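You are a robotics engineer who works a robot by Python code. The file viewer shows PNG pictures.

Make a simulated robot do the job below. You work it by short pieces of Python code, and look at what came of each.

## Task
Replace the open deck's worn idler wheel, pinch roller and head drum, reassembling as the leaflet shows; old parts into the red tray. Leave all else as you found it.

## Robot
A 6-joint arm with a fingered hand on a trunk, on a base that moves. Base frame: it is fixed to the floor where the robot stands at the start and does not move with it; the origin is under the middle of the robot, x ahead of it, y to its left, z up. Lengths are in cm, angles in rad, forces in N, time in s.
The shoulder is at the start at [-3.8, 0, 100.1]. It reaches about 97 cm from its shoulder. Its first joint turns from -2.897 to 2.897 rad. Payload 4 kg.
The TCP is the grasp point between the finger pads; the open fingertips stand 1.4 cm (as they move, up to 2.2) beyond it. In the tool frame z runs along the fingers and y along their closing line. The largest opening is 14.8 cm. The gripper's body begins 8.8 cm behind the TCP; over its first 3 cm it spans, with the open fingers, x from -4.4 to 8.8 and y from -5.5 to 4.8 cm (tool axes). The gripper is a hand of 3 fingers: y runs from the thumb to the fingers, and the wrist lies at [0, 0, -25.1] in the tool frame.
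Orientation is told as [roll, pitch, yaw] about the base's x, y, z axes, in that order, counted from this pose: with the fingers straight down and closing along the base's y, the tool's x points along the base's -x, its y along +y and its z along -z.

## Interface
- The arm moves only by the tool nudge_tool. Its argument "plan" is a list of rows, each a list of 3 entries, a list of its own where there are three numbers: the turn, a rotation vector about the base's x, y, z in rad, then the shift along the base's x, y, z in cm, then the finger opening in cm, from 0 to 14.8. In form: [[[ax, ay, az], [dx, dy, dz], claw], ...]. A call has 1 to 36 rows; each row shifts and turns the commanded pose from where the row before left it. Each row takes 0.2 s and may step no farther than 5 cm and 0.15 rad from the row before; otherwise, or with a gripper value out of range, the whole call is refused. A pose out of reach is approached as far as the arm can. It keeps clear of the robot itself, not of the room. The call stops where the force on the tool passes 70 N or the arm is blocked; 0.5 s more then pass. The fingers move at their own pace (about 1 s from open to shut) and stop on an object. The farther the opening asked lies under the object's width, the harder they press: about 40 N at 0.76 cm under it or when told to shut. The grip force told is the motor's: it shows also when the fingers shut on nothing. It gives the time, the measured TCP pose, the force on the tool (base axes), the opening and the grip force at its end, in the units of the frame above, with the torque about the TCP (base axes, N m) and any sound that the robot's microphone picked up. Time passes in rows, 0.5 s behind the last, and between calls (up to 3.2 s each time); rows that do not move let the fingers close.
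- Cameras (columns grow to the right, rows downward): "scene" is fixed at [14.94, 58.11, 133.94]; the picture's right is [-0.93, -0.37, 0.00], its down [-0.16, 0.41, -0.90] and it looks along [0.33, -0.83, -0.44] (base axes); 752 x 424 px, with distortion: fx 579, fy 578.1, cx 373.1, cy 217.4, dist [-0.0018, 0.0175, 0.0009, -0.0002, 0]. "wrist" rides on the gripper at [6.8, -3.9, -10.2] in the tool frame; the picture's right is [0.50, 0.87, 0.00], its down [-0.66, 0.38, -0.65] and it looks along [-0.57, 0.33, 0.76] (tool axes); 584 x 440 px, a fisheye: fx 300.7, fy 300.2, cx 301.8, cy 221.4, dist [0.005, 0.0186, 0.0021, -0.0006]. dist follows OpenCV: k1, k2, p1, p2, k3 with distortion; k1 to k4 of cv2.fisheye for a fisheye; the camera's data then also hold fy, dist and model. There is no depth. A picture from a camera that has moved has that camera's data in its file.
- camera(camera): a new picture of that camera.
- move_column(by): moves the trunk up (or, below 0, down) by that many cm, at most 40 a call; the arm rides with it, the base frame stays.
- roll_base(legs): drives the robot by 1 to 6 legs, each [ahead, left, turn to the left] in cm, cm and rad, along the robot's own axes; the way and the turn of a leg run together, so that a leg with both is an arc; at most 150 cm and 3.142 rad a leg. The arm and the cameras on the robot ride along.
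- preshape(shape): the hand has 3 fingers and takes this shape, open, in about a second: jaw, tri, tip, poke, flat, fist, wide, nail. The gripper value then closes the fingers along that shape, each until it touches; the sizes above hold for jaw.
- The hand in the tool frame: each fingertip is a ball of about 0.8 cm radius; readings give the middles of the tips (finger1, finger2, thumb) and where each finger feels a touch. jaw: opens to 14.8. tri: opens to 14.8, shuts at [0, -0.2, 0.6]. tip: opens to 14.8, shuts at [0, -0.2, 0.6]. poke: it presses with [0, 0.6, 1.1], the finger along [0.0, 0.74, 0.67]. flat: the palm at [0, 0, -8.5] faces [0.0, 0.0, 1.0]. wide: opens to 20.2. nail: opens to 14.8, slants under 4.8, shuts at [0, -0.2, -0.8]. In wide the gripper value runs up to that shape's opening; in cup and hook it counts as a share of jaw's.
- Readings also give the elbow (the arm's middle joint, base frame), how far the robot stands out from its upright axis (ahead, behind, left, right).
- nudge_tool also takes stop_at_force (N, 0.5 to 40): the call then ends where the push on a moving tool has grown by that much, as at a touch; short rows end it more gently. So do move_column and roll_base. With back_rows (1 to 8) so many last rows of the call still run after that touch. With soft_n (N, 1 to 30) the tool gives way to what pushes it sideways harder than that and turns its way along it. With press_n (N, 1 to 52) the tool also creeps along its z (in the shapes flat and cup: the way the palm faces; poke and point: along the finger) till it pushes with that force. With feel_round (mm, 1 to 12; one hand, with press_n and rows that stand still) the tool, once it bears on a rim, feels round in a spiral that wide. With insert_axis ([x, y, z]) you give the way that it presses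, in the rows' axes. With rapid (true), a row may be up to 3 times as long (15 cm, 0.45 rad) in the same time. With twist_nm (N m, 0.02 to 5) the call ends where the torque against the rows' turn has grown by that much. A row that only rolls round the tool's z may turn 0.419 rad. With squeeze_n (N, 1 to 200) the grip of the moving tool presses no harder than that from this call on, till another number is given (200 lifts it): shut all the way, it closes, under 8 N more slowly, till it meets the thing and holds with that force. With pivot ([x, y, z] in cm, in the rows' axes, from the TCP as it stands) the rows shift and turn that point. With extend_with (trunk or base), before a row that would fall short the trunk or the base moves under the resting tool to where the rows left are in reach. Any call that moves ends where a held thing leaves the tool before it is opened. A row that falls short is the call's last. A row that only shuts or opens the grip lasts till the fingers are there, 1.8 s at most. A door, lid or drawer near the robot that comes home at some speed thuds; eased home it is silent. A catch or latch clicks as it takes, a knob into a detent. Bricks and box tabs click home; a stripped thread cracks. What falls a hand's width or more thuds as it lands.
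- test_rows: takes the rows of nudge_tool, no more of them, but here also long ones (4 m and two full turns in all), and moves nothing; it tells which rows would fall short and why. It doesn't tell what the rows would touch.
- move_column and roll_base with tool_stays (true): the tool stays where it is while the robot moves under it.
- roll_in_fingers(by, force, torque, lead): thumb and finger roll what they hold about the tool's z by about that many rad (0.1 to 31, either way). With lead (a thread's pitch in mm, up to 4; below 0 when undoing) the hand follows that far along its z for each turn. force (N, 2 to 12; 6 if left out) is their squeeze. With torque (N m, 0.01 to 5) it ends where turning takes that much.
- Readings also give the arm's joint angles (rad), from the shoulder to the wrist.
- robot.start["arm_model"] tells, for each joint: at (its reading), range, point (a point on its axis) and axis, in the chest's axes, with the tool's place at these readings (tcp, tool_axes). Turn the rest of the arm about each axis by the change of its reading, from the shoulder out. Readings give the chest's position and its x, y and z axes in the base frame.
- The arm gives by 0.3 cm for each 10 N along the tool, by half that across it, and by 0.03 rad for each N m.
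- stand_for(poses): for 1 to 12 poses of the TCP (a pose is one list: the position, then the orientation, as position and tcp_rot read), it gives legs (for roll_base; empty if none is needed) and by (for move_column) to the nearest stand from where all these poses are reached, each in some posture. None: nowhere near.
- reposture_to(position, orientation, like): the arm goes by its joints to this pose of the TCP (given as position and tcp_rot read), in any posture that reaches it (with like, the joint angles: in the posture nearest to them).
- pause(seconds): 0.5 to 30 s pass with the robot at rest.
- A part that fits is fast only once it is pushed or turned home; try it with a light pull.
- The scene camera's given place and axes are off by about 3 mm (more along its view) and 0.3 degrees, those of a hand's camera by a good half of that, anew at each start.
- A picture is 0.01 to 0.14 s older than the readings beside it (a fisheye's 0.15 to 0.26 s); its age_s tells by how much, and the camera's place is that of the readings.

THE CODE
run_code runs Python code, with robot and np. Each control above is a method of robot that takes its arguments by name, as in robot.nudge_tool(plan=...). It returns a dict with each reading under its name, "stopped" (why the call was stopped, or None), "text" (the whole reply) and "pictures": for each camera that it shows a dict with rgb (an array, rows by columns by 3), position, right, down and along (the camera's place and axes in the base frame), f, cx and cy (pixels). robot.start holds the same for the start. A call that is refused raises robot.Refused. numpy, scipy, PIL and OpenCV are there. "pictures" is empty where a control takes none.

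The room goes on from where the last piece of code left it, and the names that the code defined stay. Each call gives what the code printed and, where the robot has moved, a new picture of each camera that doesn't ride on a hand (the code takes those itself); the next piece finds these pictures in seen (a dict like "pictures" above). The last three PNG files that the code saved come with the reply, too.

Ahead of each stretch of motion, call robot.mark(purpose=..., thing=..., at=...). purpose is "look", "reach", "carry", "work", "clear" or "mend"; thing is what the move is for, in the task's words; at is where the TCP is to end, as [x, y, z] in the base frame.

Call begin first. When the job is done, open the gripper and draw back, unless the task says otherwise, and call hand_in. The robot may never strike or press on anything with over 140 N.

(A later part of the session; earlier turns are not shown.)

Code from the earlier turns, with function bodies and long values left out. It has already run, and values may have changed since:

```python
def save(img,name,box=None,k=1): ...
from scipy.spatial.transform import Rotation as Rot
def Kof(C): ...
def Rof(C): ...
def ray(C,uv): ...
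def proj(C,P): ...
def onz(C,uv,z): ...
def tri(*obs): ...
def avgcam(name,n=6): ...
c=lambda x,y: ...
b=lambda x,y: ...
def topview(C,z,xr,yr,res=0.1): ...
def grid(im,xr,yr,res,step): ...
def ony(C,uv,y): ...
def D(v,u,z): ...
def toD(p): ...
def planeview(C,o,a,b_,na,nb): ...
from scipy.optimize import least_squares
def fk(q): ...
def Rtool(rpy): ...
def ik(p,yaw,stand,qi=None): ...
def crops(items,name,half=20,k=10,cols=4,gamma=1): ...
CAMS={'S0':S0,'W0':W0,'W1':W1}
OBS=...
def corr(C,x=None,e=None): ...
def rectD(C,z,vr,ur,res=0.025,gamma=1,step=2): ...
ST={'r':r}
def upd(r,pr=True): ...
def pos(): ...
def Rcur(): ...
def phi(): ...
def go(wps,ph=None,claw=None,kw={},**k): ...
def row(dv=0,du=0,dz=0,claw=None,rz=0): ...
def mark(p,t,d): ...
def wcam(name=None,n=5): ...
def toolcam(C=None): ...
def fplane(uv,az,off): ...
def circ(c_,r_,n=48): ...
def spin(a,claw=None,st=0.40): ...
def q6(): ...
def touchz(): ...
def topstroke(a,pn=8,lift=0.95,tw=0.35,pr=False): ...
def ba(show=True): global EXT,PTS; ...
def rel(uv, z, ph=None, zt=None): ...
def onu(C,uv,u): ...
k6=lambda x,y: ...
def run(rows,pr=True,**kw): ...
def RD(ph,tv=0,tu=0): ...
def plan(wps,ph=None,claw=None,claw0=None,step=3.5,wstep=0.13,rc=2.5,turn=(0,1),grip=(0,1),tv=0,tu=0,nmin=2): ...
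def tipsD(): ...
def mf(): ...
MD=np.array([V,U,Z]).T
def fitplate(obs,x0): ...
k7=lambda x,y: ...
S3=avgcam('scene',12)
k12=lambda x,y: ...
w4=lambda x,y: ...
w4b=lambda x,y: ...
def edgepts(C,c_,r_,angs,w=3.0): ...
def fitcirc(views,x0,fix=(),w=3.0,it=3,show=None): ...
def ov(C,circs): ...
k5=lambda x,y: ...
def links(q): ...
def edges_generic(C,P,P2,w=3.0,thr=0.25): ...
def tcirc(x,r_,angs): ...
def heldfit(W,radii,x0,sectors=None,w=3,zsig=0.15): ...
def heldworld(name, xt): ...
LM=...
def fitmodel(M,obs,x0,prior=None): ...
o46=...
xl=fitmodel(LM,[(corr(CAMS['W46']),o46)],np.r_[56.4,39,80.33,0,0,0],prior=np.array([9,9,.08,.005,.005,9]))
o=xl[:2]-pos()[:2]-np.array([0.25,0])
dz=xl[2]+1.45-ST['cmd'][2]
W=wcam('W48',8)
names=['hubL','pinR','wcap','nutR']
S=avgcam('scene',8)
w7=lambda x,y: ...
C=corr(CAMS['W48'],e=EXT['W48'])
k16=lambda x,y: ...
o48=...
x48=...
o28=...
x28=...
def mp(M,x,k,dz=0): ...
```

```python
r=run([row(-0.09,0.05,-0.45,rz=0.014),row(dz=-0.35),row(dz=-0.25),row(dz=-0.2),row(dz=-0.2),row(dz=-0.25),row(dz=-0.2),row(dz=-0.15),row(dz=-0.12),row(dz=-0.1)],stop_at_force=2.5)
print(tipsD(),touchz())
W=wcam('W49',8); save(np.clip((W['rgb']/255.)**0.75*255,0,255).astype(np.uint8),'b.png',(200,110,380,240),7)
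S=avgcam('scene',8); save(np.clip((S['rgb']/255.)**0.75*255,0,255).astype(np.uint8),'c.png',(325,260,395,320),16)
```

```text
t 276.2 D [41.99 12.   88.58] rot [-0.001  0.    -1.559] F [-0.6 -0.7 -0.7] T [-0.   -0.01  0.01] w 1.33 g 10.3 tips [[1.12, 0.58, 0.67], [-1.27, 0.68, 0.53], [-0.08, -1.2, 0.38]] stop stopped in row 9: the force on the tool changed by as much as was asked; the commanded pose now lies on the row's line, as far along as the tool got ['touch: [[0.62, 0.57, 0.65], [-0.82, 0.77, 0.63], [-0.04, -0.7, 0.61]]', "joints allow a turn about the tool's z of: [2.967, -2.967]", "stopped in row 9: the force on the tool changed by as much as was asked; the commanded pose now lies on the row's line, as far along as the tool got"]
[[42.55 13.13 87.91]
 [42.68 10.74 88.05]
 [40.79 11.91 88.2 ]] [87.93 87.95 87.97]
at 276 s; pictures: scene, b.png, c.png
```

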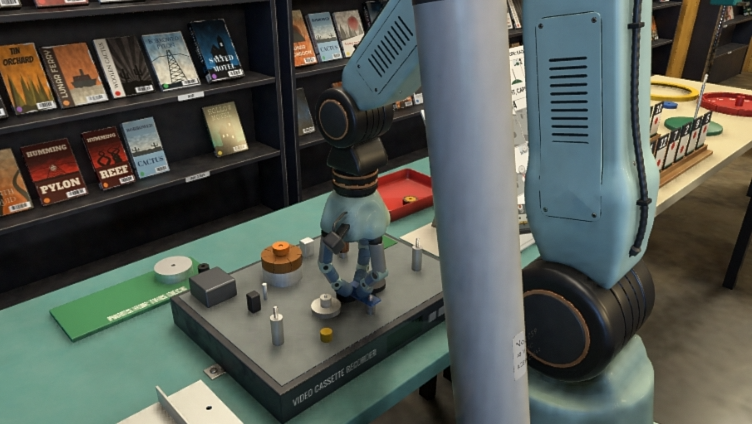

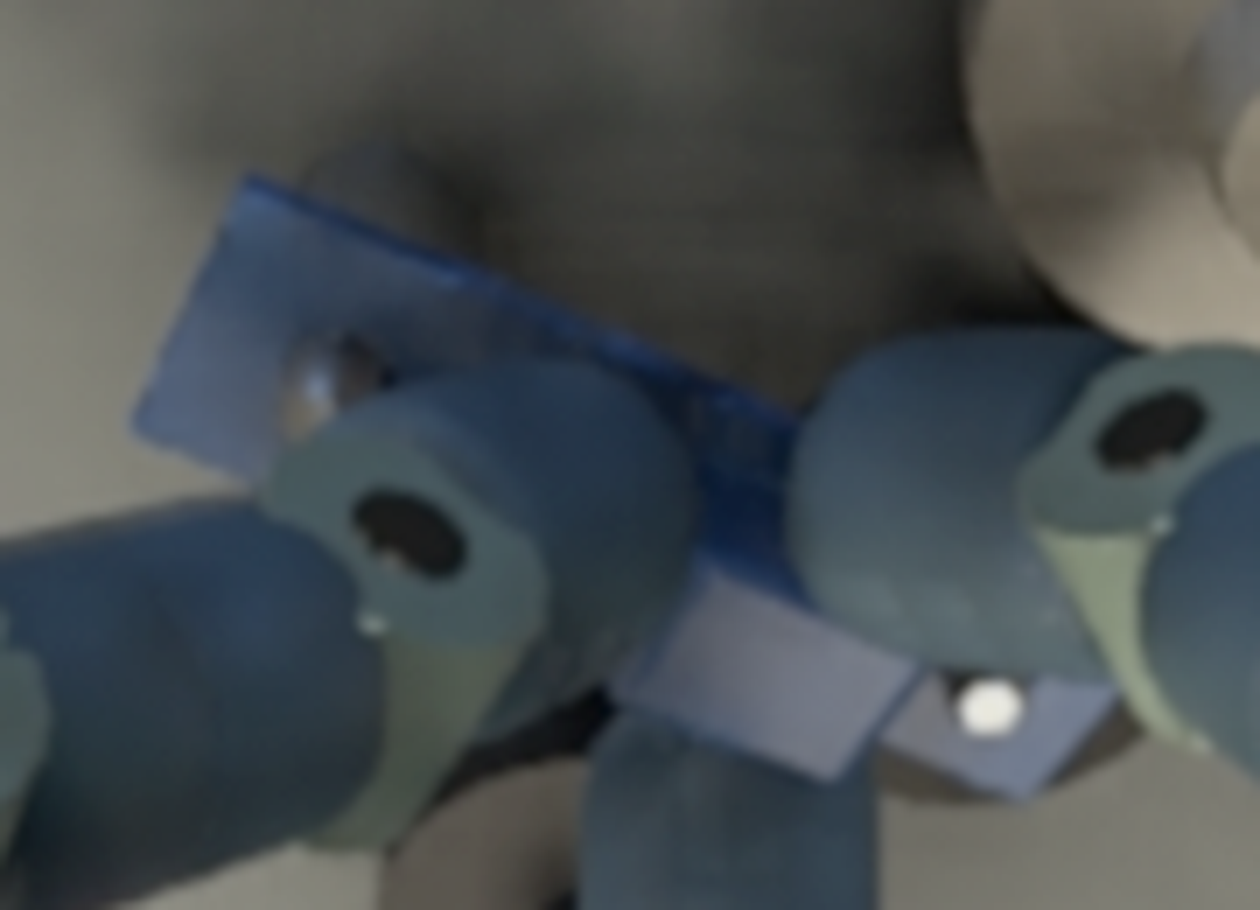

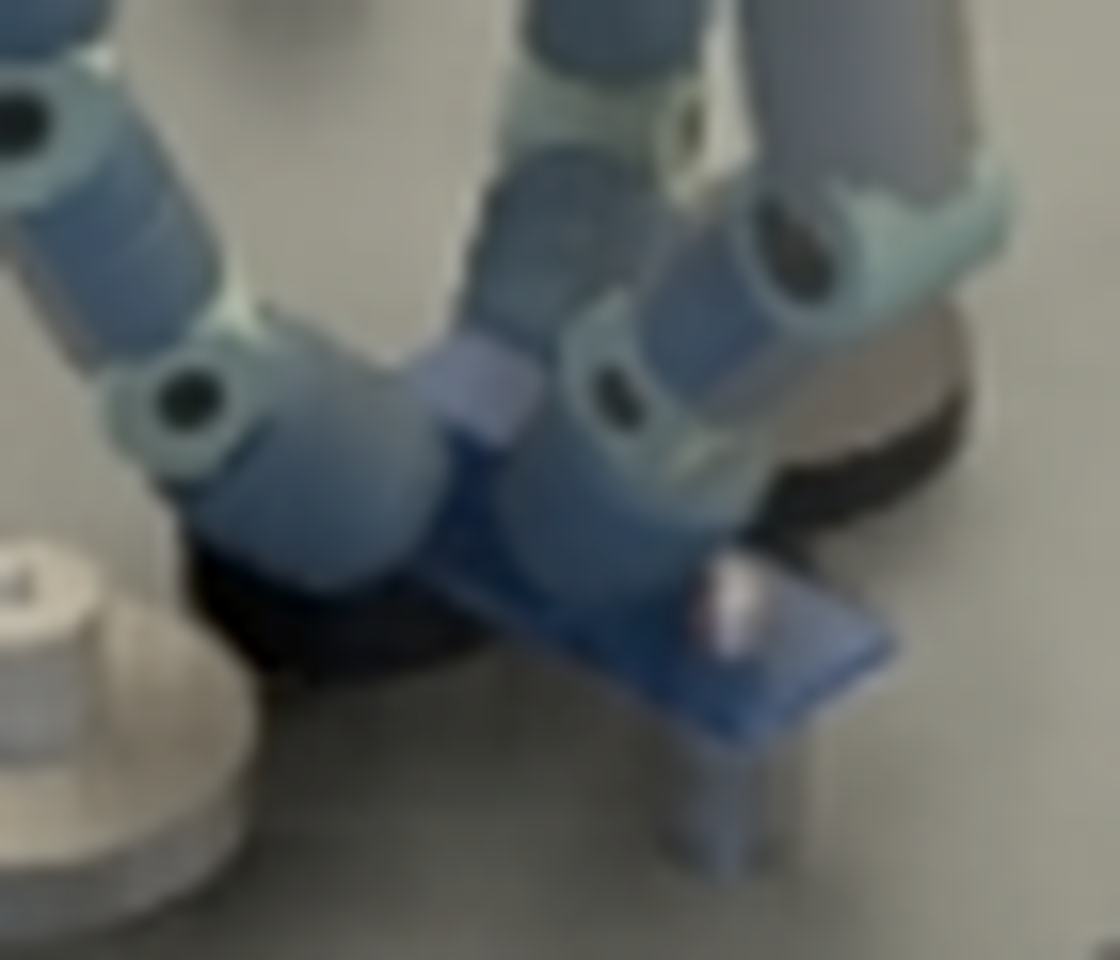

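```python
mark('clear',"blue idler link",(42,12,91))
run([row(claw=1.8,dz=0.03),row(claw=2.2,dz=0.05),row(claw=2.4,dz=0.1)],pr=False)
pc=toD(onz(corr(CAMS['W27']),OBS['W27']['ycapP'],86.38)); print(pc)
mark('reach',"yellow cap",(pc[0],pc[1],86.55))
go([(42,12,91.5),(pc[0],pc[1],91.5),(pc[0],pc[1],88.7)],-1.571,2.6,step=2.8,rc=1.6,grip=(0,0.3))
W=wcam('W50',8); save(W['rgb'],'a.png',(200,110,400,300),6)
S=avgcam('scene',8)
crops([(S3,(359,297),'before'),(CAMS['S4'],(359,297),'before2'),(S,(359,297),'now')],'b.png',half=26,k=9,cols=3,gamma=0.8)
```

```text
[38.767 20.286 86.38 ]
t 279.6 D [38.89 20.27 88.58] rot [ 0.003 -0.003 -1.566] F [0.1 0.5 1. ] T [ 0.02  0.02 -0.03] w 2.61 g 0.2 tips [[1.79, 1.07, 0.61], [-1.79, 0.98, 0.64], [0.07, -2.16, 0.61]] stop None ["joints allow a turn about the tool's z of: [2.443, -3.491]"]
at 280 s; pictures: scene, a.png, b.png
```

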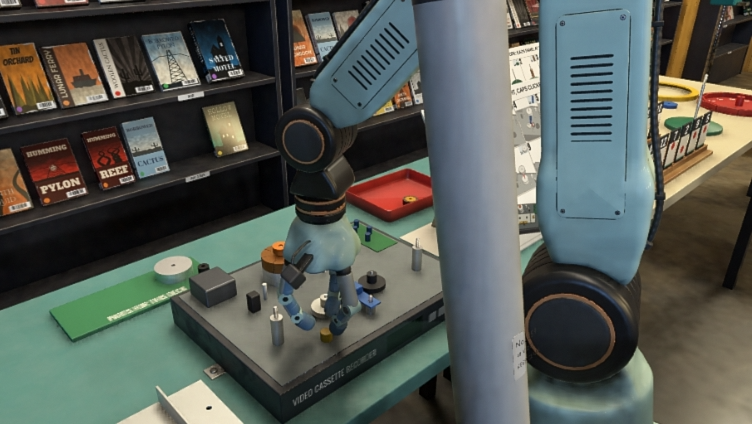

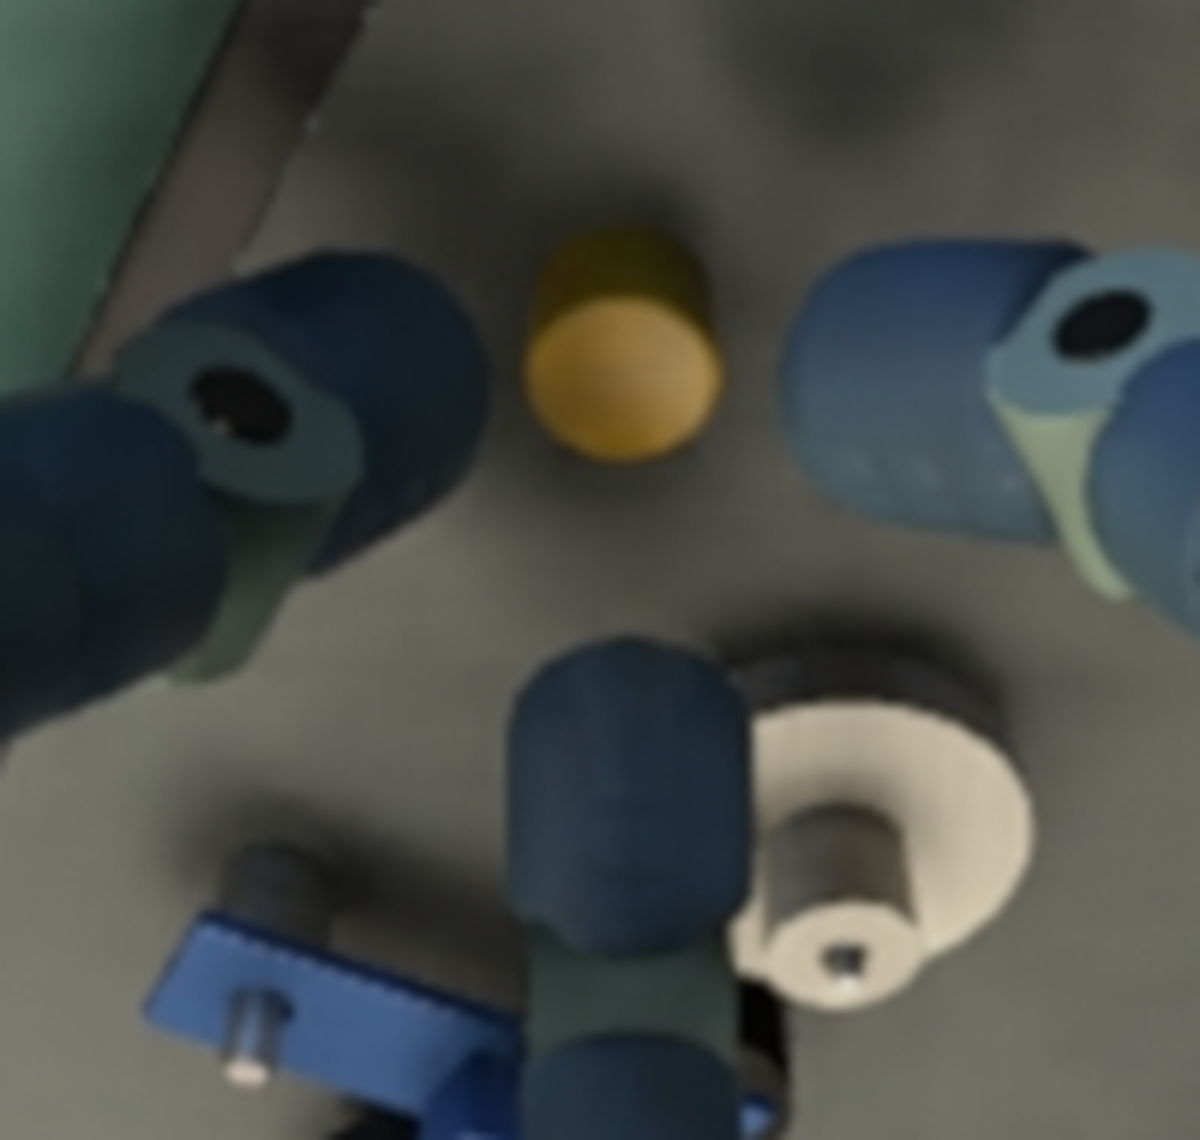

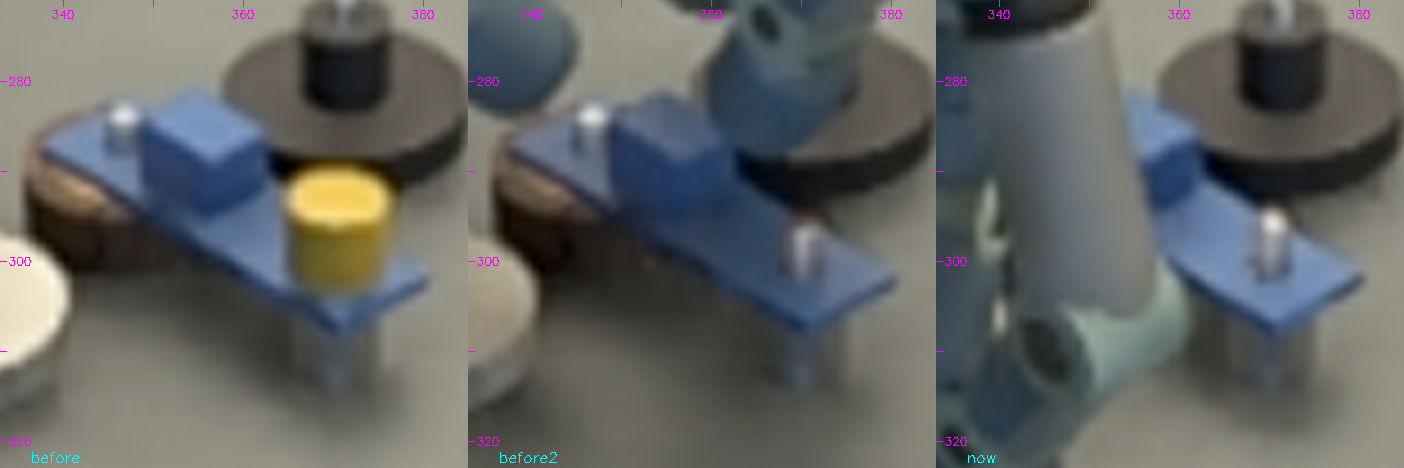

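```python
OBS['W50']=dict(ycapP=(303.6,172.6),ppin=(200+246/6-.42,110+1073/6-.42),hubL=(200+848/6-.42,110+980/6-.42)); ba(False); TC=toolcam()
print(toD(PTS['ycapP'])); C=corr(CAMS['W50'],e=EXT['W50'])
cp=fitcirc([(C,(0,360)),(corr(CAMS['S6']),(0,360))],[*toD(PTS['ycapP']),0.77])
hw=heldworld('W50',[0,0,0]); o=cp[:2]-hw[:2]; print(o,hw,ST['cmd'])
dz=(cp[2]+0.27)-hw[2]; print(dz)
r=run([row(o[0],o[1],dz*.35),row(0,0,dz*.3),row(0,0,dz*.2),row(0,0,dz*.15)],stop_at_force=4)
print(tipsD(),touchz())
assert pos()[2]<86.75
run([row(claw=0),row(claw=0)],squeeze_n=12); run([row(),row()])
print(mf(),tipsD(),touchz())
W=wcam('W51'); save(W['rgb'],'a.png',(240,150,370,250),8)
```

```text
[38.725 20.374 86.269]
circle [38.71 20.35 86.28  0.76] med res 0.11 120
[-0.01   0.087] [38.716 20.267 88.731] [38.798 20.282 88.67 ]
-2.176204739402749
t 280.8 D [38.81 20.33 86.45] rot [ 0.003 -0.003 -1.566] F [-0.5  0.6  1.7] T [0.06 0.01 0.01] w 2.66 g 0.0 tips [[1.83, 1.04, 0.62], [-1.79, 0.98, 0.64], [0.06, -1.92, 0.52]] stop None ['touch: [[1.75, 0.91, 1.53], -, -]', "joints allow a turn about the tool's z of: [2.443, -3.491]"]
[[39.84 22.16 85.83]
 [39.8  18.54 85.82]
 [36.89 20.38 85.92]] [84.92]
t 281.7 D [38.72 20.36 86.64] rot [ 0.003 -0.003 -1.566] F [0.2 0.4 0.9] T [ 0.01 -0.03 -0.04] w 1.22 g 9.3 tips [[1.29, 0.77, 0.6], [-1.29, 0.82, 0.69], [-0.08, -1.46, 0.61]] stop None ['mean force: [0.17, 0.37, 2.44]', 'touch: [[1.02, 0.53, 1.01], [-1.01, 0.39, 1.02], [0.04, -0.9, 0.68]]', "joints allow a turn about the tool's z of: [2.443, -3.491]"]
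t 282.3 D [38.75 20.27 86.45] rot [ 0.003 -0.003 -1.566] F [-0.9 -0.2  0.1] T [ 0.02 -0.01  0.01] w 1.42 g 12.2 tips [[1.15, 0.6, 0.53], [-1.24, 0.67, 0.5], [0.07, -1.35, 0.44]] stop None ['mean force: [0.17, 0.13, 0.42]', 'touch: [[0.62, 0.44, 0.45], [-0.71, 0.38, 0.38], [-0.16, -0.8, 0.44]]', "joints allow a turn about the tool's z of: [2.443, -3.491]"]
[0.101 0.189 0.42 ] [[39.35 21.42 85.92]
 [39.43 19.03 85.96]
 [37.4  20.33 86.01]] [86.   86.07 86.01]
at 282 s; pictures: scene, a.png
```

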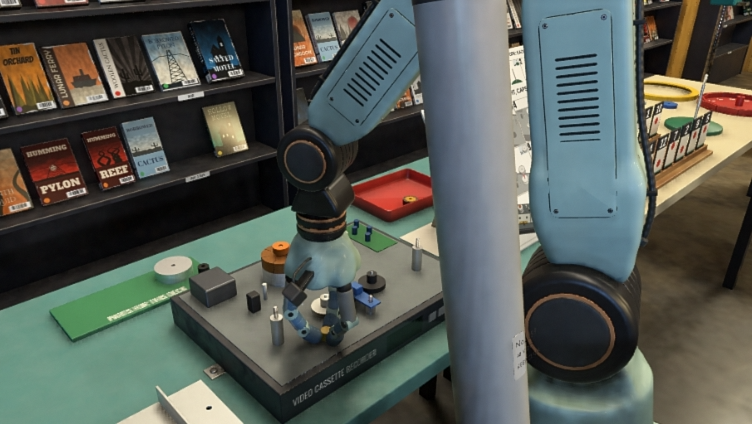

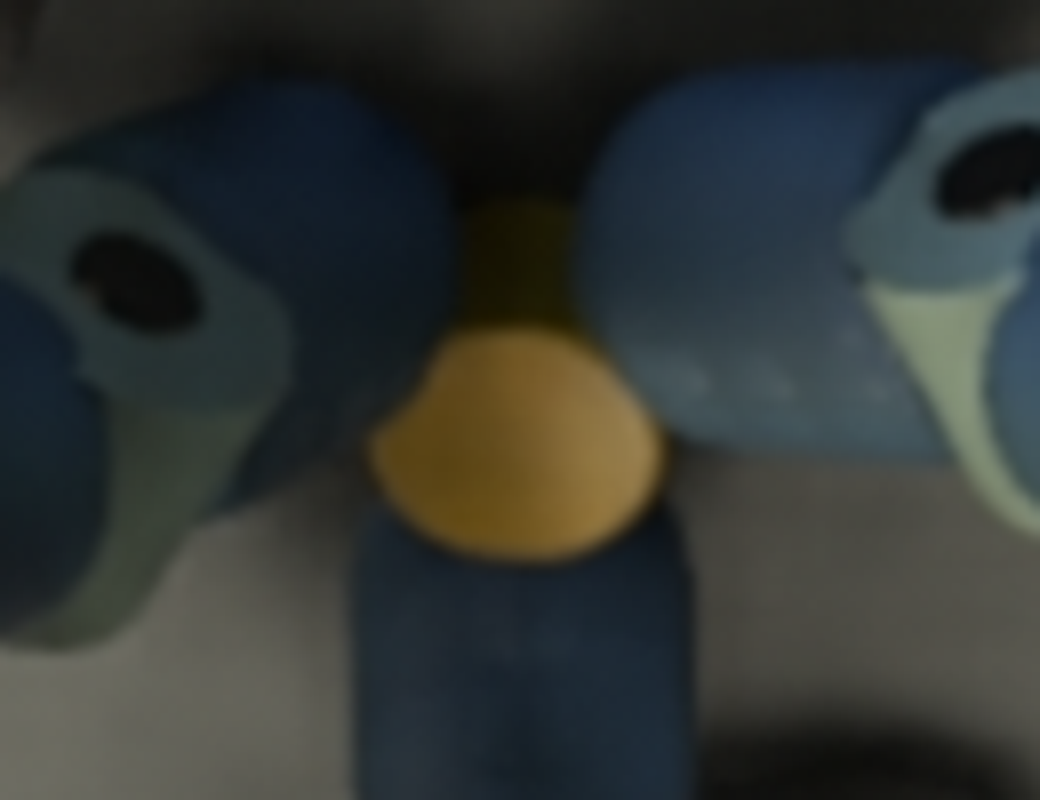

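```python
xa,_=heldfit(CAMS['W51'],[0.76],[0,0,0.2,0,0],sectors=None,zsig=0.05)
mark('carry',"yellow cap",(39.08,11.94,88.5))
go([(38.8,20.3,90.8),(39.08,11.94,91.3),(39.08,11.94,90.3)],-1.571,0,step=2.5,rc=1.5)
W=wcam('W52',8); xb,pp=heldfit(W,[0.76],xa,zsig=0.05)
C=corr(W); names=['ppin','hubL','ipin','wcap','nutR']
crops([(C,proj(C,PTS[k])[0],k,proj(C,PTS[k])) for k in names]+[(C,(303,195),'held',pp)],'a.png',half=25,k=9,cols=3,gamma=0.7)
S=avgcam('scene',8); CAMS['S9']=S; save(np.clip((S['rgb']/255.)**0.75*255,0,255).astype(np.uint8),'c.png',(335,260,405,320),16)
```

```text
held [-0.022  0.074  0.019 -0.105  0.035] med 0.13 63
t 284.2 D [39.13 11.82 90.23] rot [ 0.001  0.002 -1.575] F [0.5 0.2 1.1] T [-0.03 -0.03  0.01] w 1.35 g 11.8 tips [[0.98, 0.58, 0.53], [-1.17, 0.69, 0.47], [0.07, -1.35, 0.44]] stop None ['touch: [[0.58, 0.4, 0.44], [-0.85, 0.37, 0.43], [-0.11, -0.85, 0.41]]', "joints allow a turn about the tool's z of: [2.793, -2.967]"]
held [-0.024  0.074  0.018 -0.105  0.029] med 0.2 64
at 284 s; pictures: scene, a.png, c.png
```

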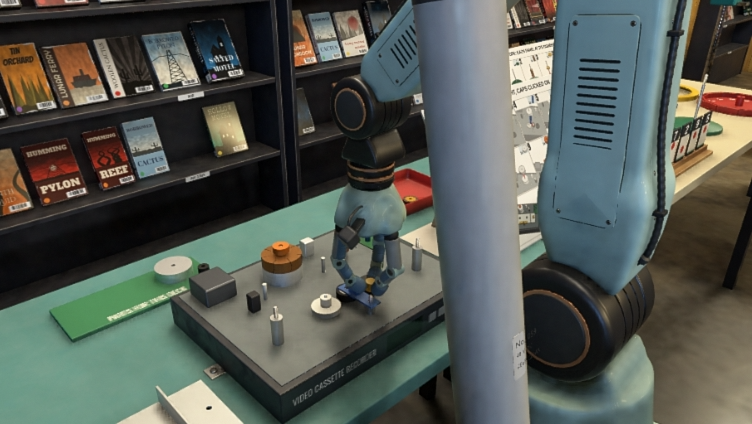

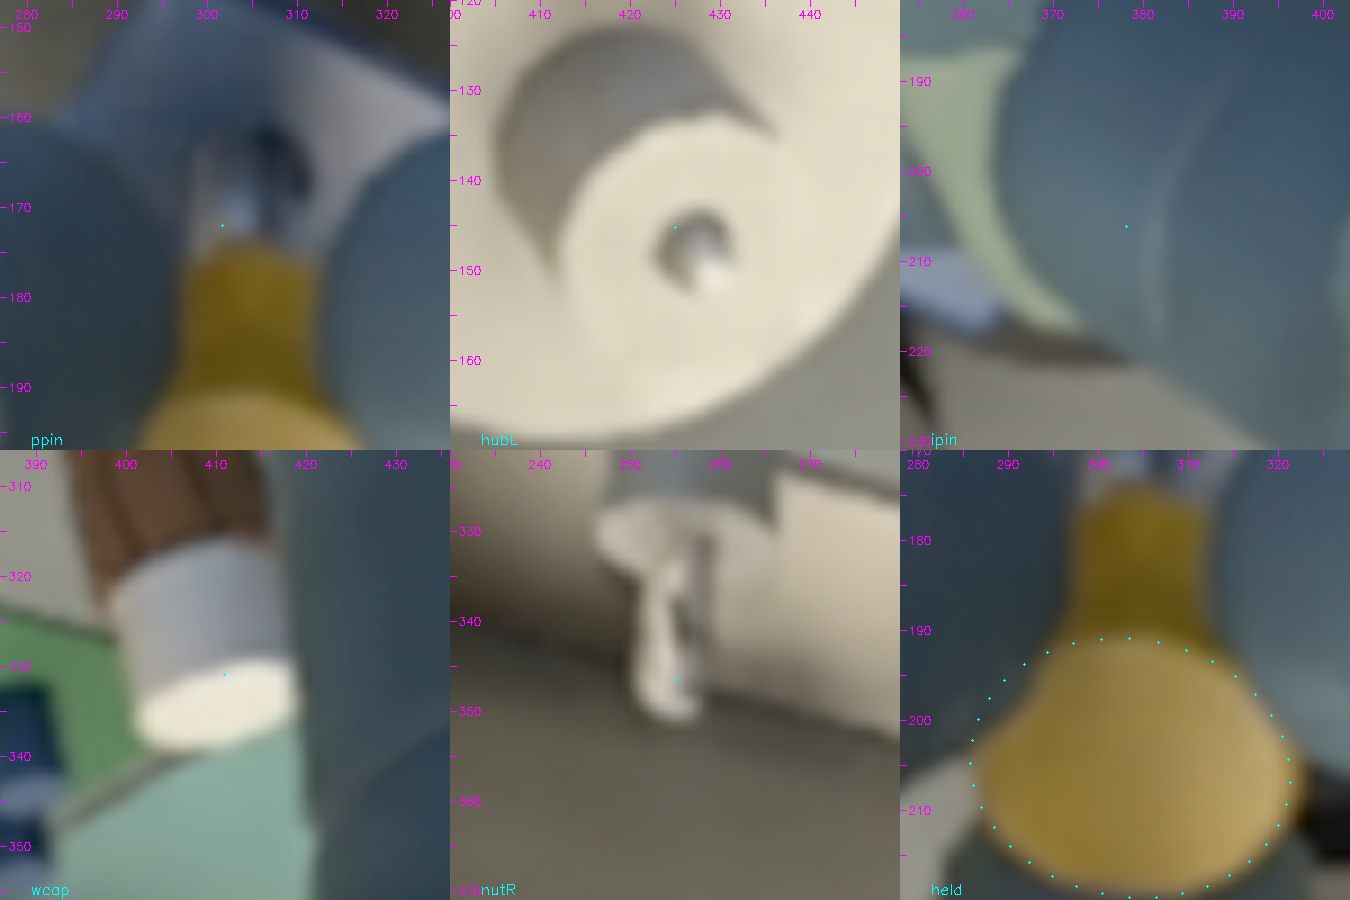

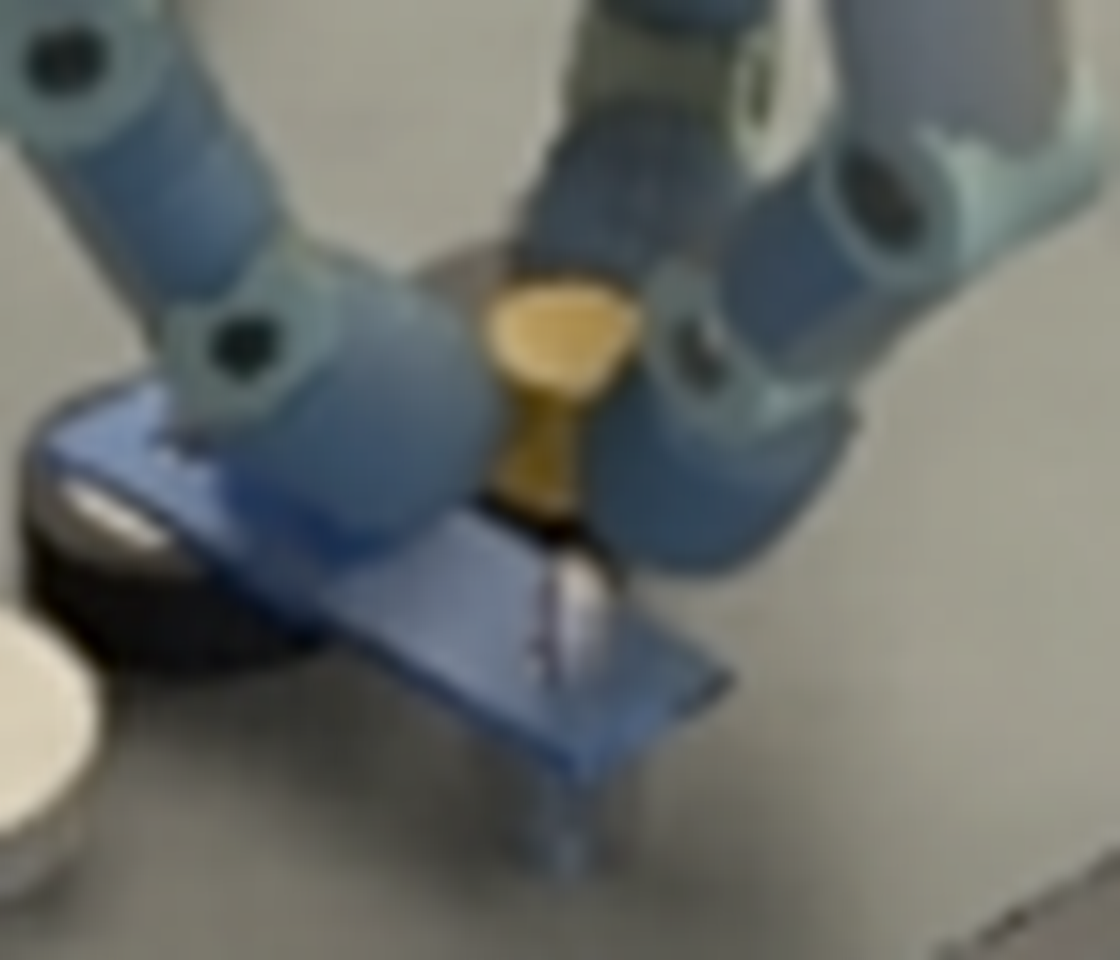

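```python
OBS['W52']={'hubL':(428.8,150.2),'wcap':(410.0,334.3),'nutR':(254.5,349.3)}
ba()
print(heldworld('W52',[-0.02,0.07,0.02]), heldworld('W52',[-0.02,0.07,1.4]), heldworld('W52',[0,0,0]))
Wn=wcam(n=6); save(Wn['rgb'],'a.png',k=2)
save(Wn['rgb'],'b.png',box=(250,130,360,250),k=8)
Sn=avgcam('scene',8); save(Sn['rgb'],'c.png',box=(335,260,405,320),k=14)
```

```text
S0 0.23 nutL; W0 0.22 knob; W1 0.2 wcap; W2 0.49 wcap; W3 0.01 nutL; W5 0.04 nutL; W8 0.03 nutR; W9 0.06 nutR; W10 0.06 nutR; W12 0.1 nutR; W23 0.38 hubL; S3 0.48 ycap; W28 0.38 blk; S4 0.07 ycapP; W24 0.46 hubL; W27 0.07 ycapP; W35 0.51 boss; W36 0.37 ipin; S6 0.24 boss; W40 0.06 nidler; W43 0.29 pinR; W48 0.48 boss; W50 0.09 hubL; W52 0.49 wcap; 
 {'s': array([ 0.025, -0.092,  0.533,  0.001,  0.004,  0.009]), 'w': array([-0.069, -0.037, -0.042,  0.001,  0.001, -0.   ])}
blk [42.12 12.01 88.21]; boss [39.1  11.96 86.58]; holeL [43.54 16.43 89.23]; holeR [43.56  7.46 89.24]; hubL [43.52 16.46 87.82]; ipin [44.06 11.98 87.43]; knob [55.34 15.48 90.58]; ndrum [74.31 24.76 82.59]; nidler [75.59 32.77 81.96]; nutL [42.52 25.41 90.64]; nutR [42.62 -1.52 90.63]; pinR [51.97 10.04 87.71]; ppin [39.09 11.94 87.78]; wcap [53.61  4.44 89.48]; ycap [39.06 12.05 88.33]; ycapP [38.73 20.36 86.29]; 
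[39.018 12.006 90.314] [39.014 12.004 88.934] [38.948 12.026 90.334]
at 284 s; pictures: a.png, b.png, c.png
```

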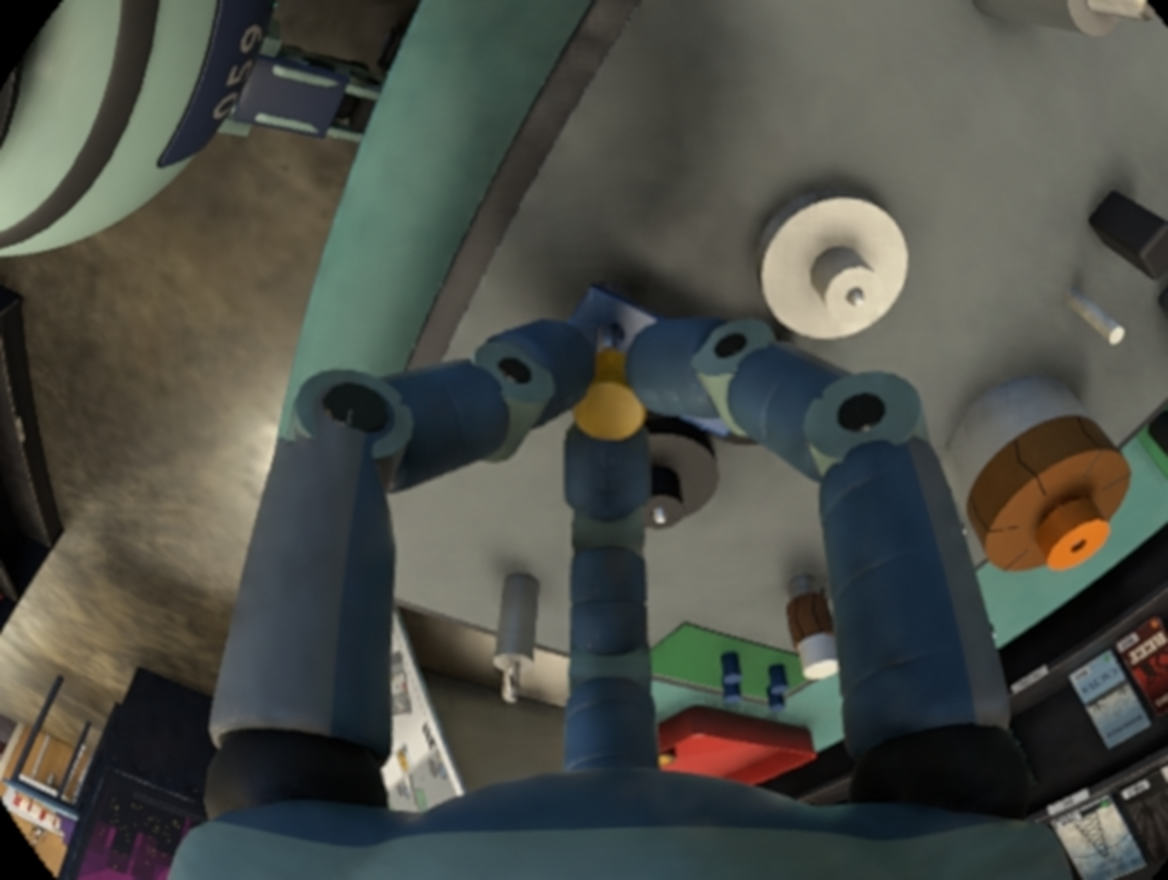

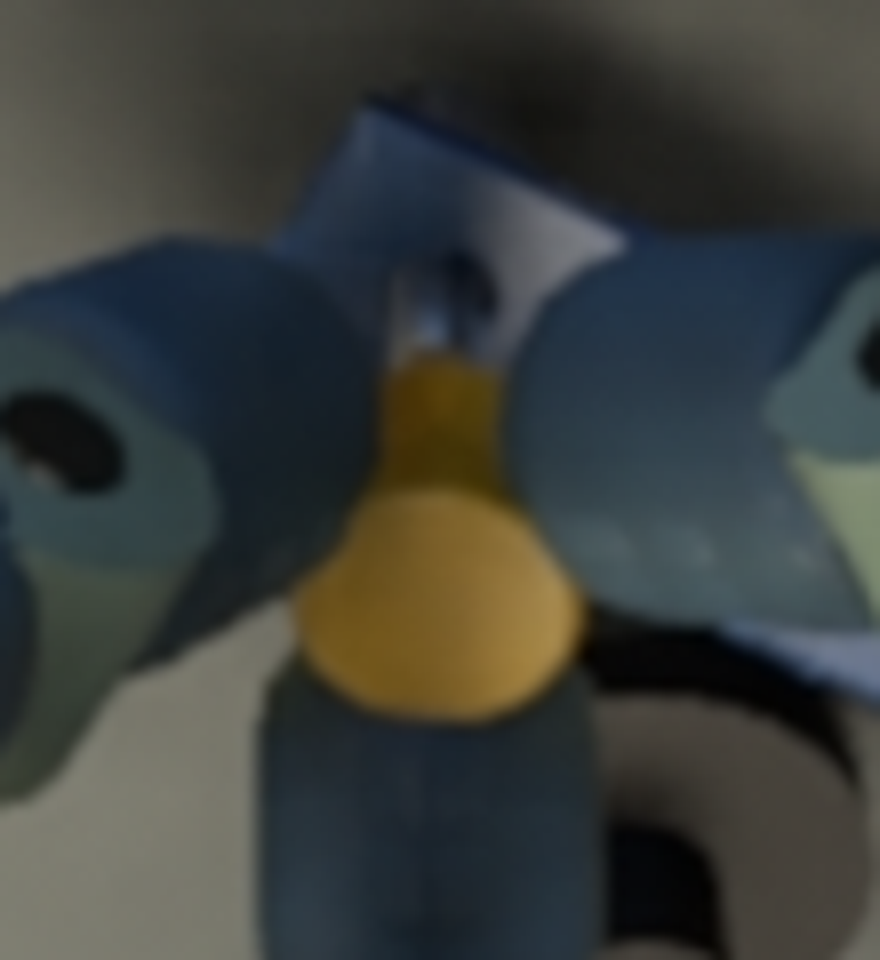

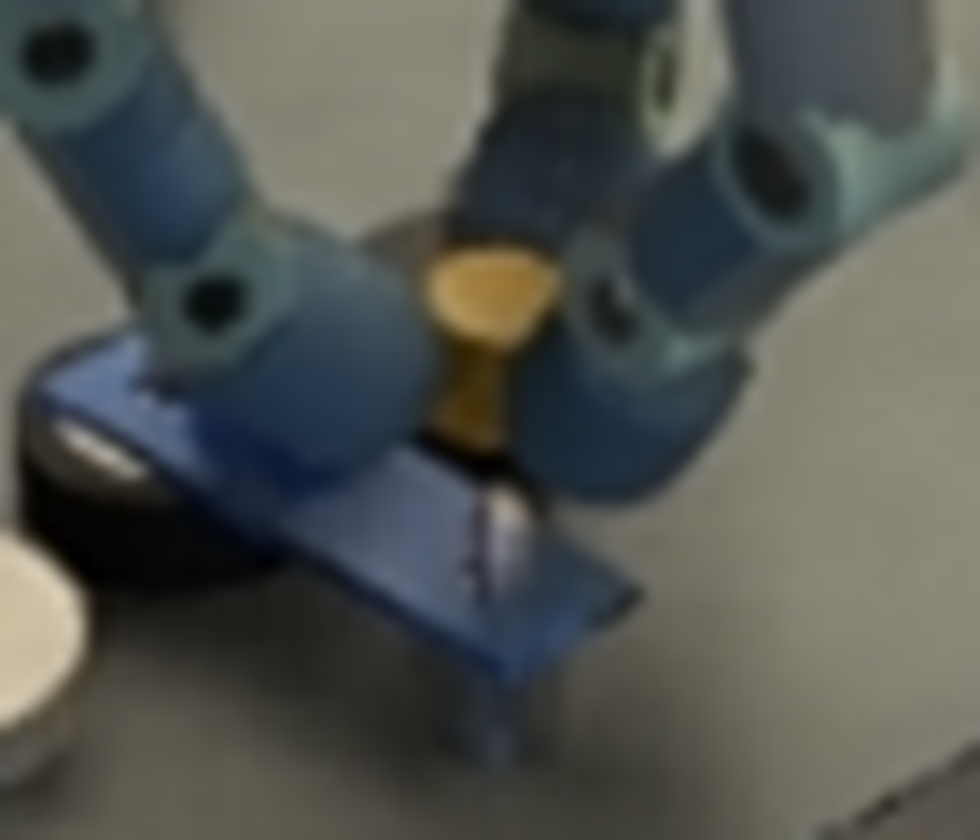

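```python
Cs=corr(Sn); Cw=corr(Wn,e=EXT['W52'])
ax=np.array([D(39.09,11.94,z) for z in np.arange(85,91,0.25)])
o1=np.vstack([proj(Cs,ax),ov(Cs,[(39.02,12.0,90.31,0.76),(39.02,12.0,88.93,0.76)])])
o2=np.vstack([proj(Cw,ax),ov(Cw,[(39.02,12.0,90.31,0.76),(39.02,12.0,88.93,0.76)])])
crops([(Cs,(370,291),'s',o1),(Cw,(304,190),'w',o2)],'a.png',half=36,k=11,cols=2,gamma=0.8)
```

```text
at 284 s; pictures: a.png
```

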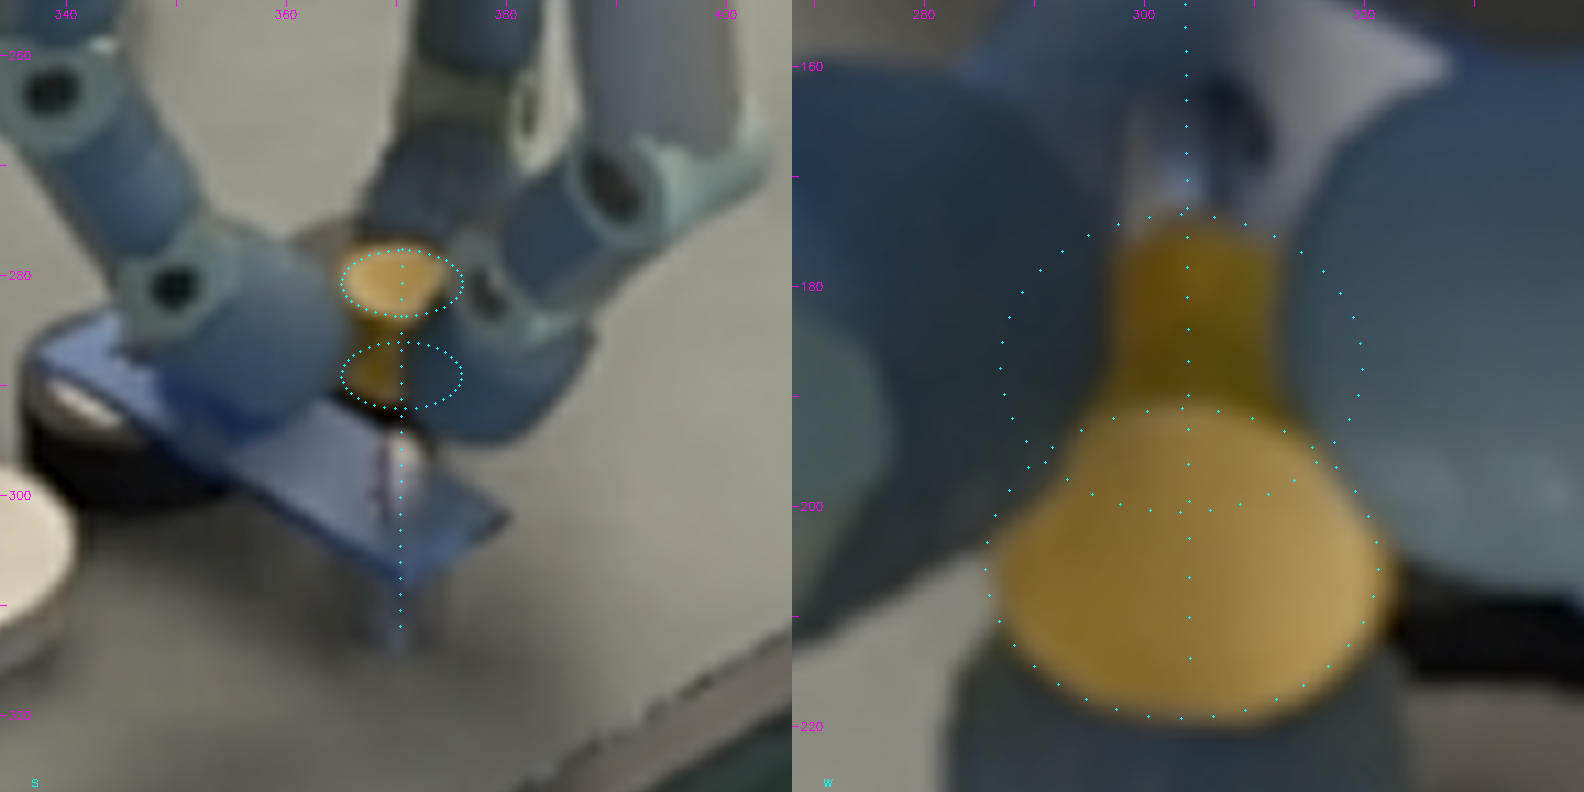

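```python
mark('carry','yellow cap',(39.1,11.9,88.3))
r=run([row(0.05,-0.06,-0.6),row(dz=-0.4),row(dz=-0.3),row(dz=-0.3),row(dz=-0.25),row(dz=-0.2),row(dz=-0.15)],stop_at_force=4)
print(tipsD(),touchz())
W=wcam('W53'); save(W['rgb'],'a.png',box=(230,120,390,280),k=6)
Sn=avgcam('scene',6); save(Sn['rgb'],'c.png',box=(335,260,405,320),k=14)
```

```text
t 285.7 D [39.25 11.75 89.03] rot [ 0.001  0.002 -1.575] F [0.5 0.  1.1] T [-0.03 -0.    0.  ] w 1.44 g 11.9 tips [[0.98, 0.58, 0.53], [-1.19, 0.76, 0.51], [-0.04, -1.19, 0.44]] stop stopped in row 5: the force on the tool changed by as much as was asked; the commanded pose now lies on the row's line, as far along as the tool got ['touch: [[0.57, 0.52, 0.42], [-0.74, 0.53, 0.44], [-0.07, -0.68, 0.43]]', "joints allow a turn about the tool's z of: [2.793, -2.967]", "stopped in row 5: the force on the tool changed by as much as was asked; the commanded pose now lies on the row's line, as far along as the tool got"]
[[39.83 12.73 88.5 ]
 [40.   10.56 88.52]
 [38.06 11.71 88.59]] [88.61 88.59 88.6 ]
at 286 s; pictures: scene, a.png, c.png
```

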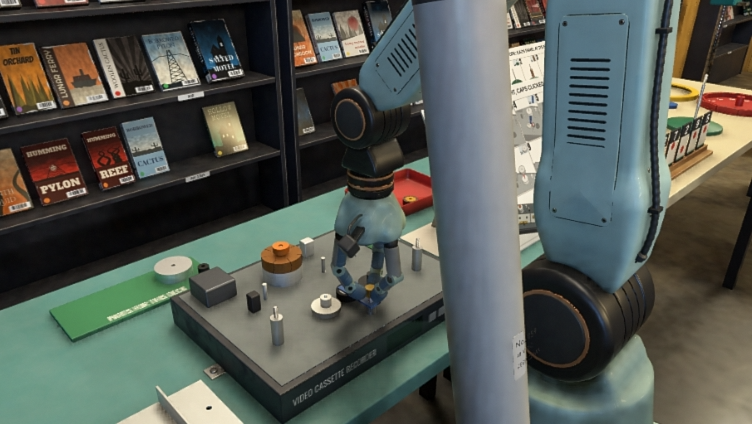

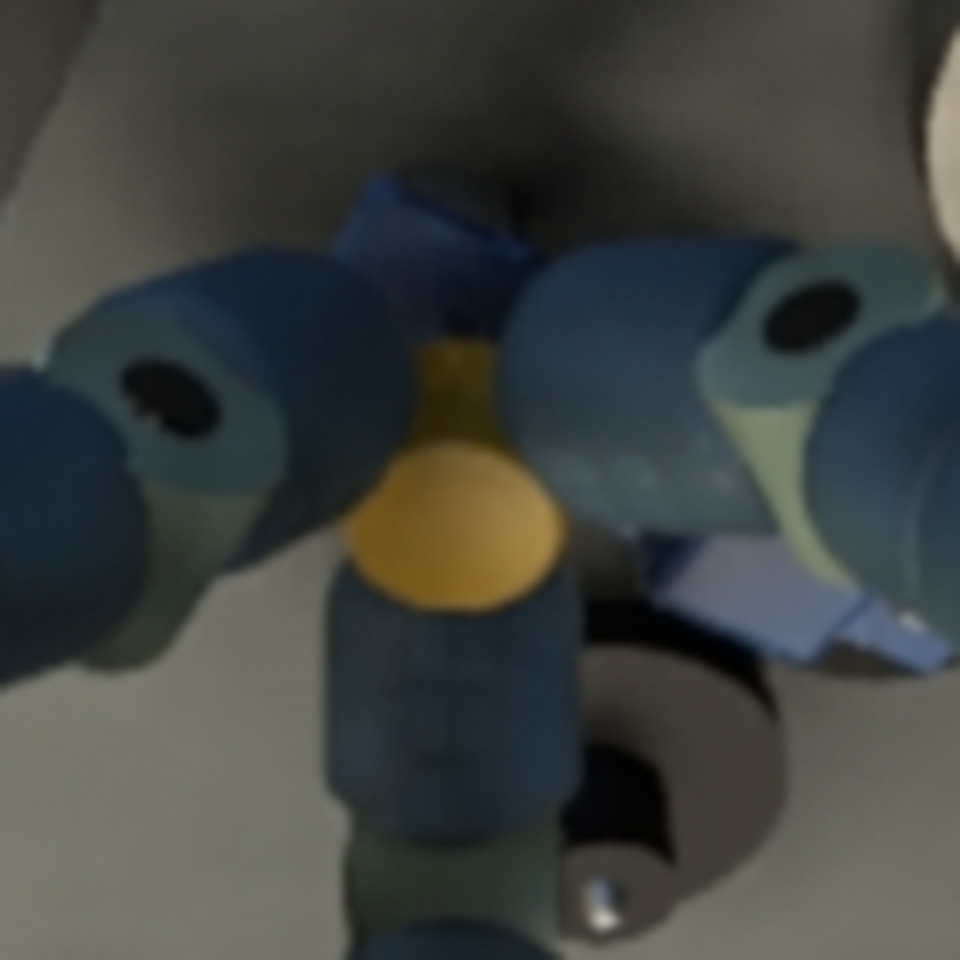

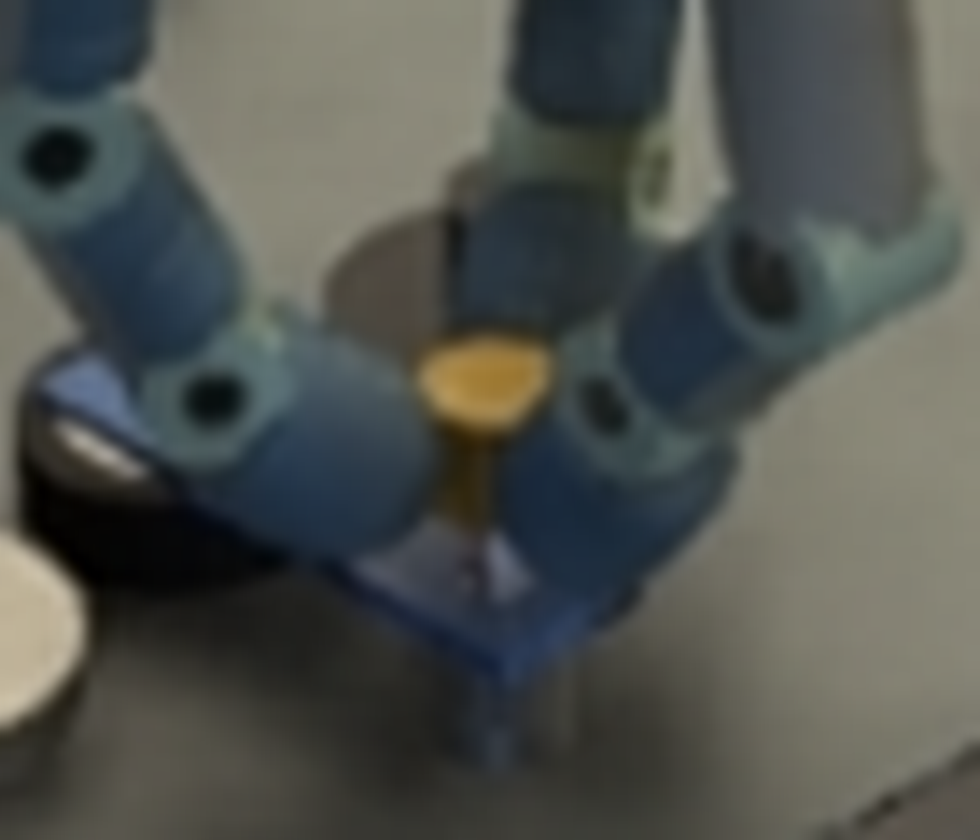

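```python
C=corr(W)
its=[(W,proj(C,PTS[k])[0],k,proj(C,PTS[k])) for k in ['hubL','wcap','nutR','knob']]
crops(its,'a.png',half=16,k=12,cols=4)
print([ (k,proj(C,PTS[k])[0].round(1)) for k in ['hubL','wcap','nutR','knob']])
Cs=corr(Sn)
o1=np.vstack([proj(Cs,ax),ov(Cs,[(39.09,11.94,89.15,0.76),(39.09,11.94,87.78,0.76)])])
crops([(Cs,(370,295),'s',o1)],'b.png',half=24,k=18,cols=1,gamma=0.8)
```

```text
[('hubL', array([435. , 158.3])), ('wcap', array([413.8, 345.4])), ('nutR', array([253.2, 362.2])), ('knob', array([547. , 282.9]))]
at 286 s; pictures: a.png, b.png
```

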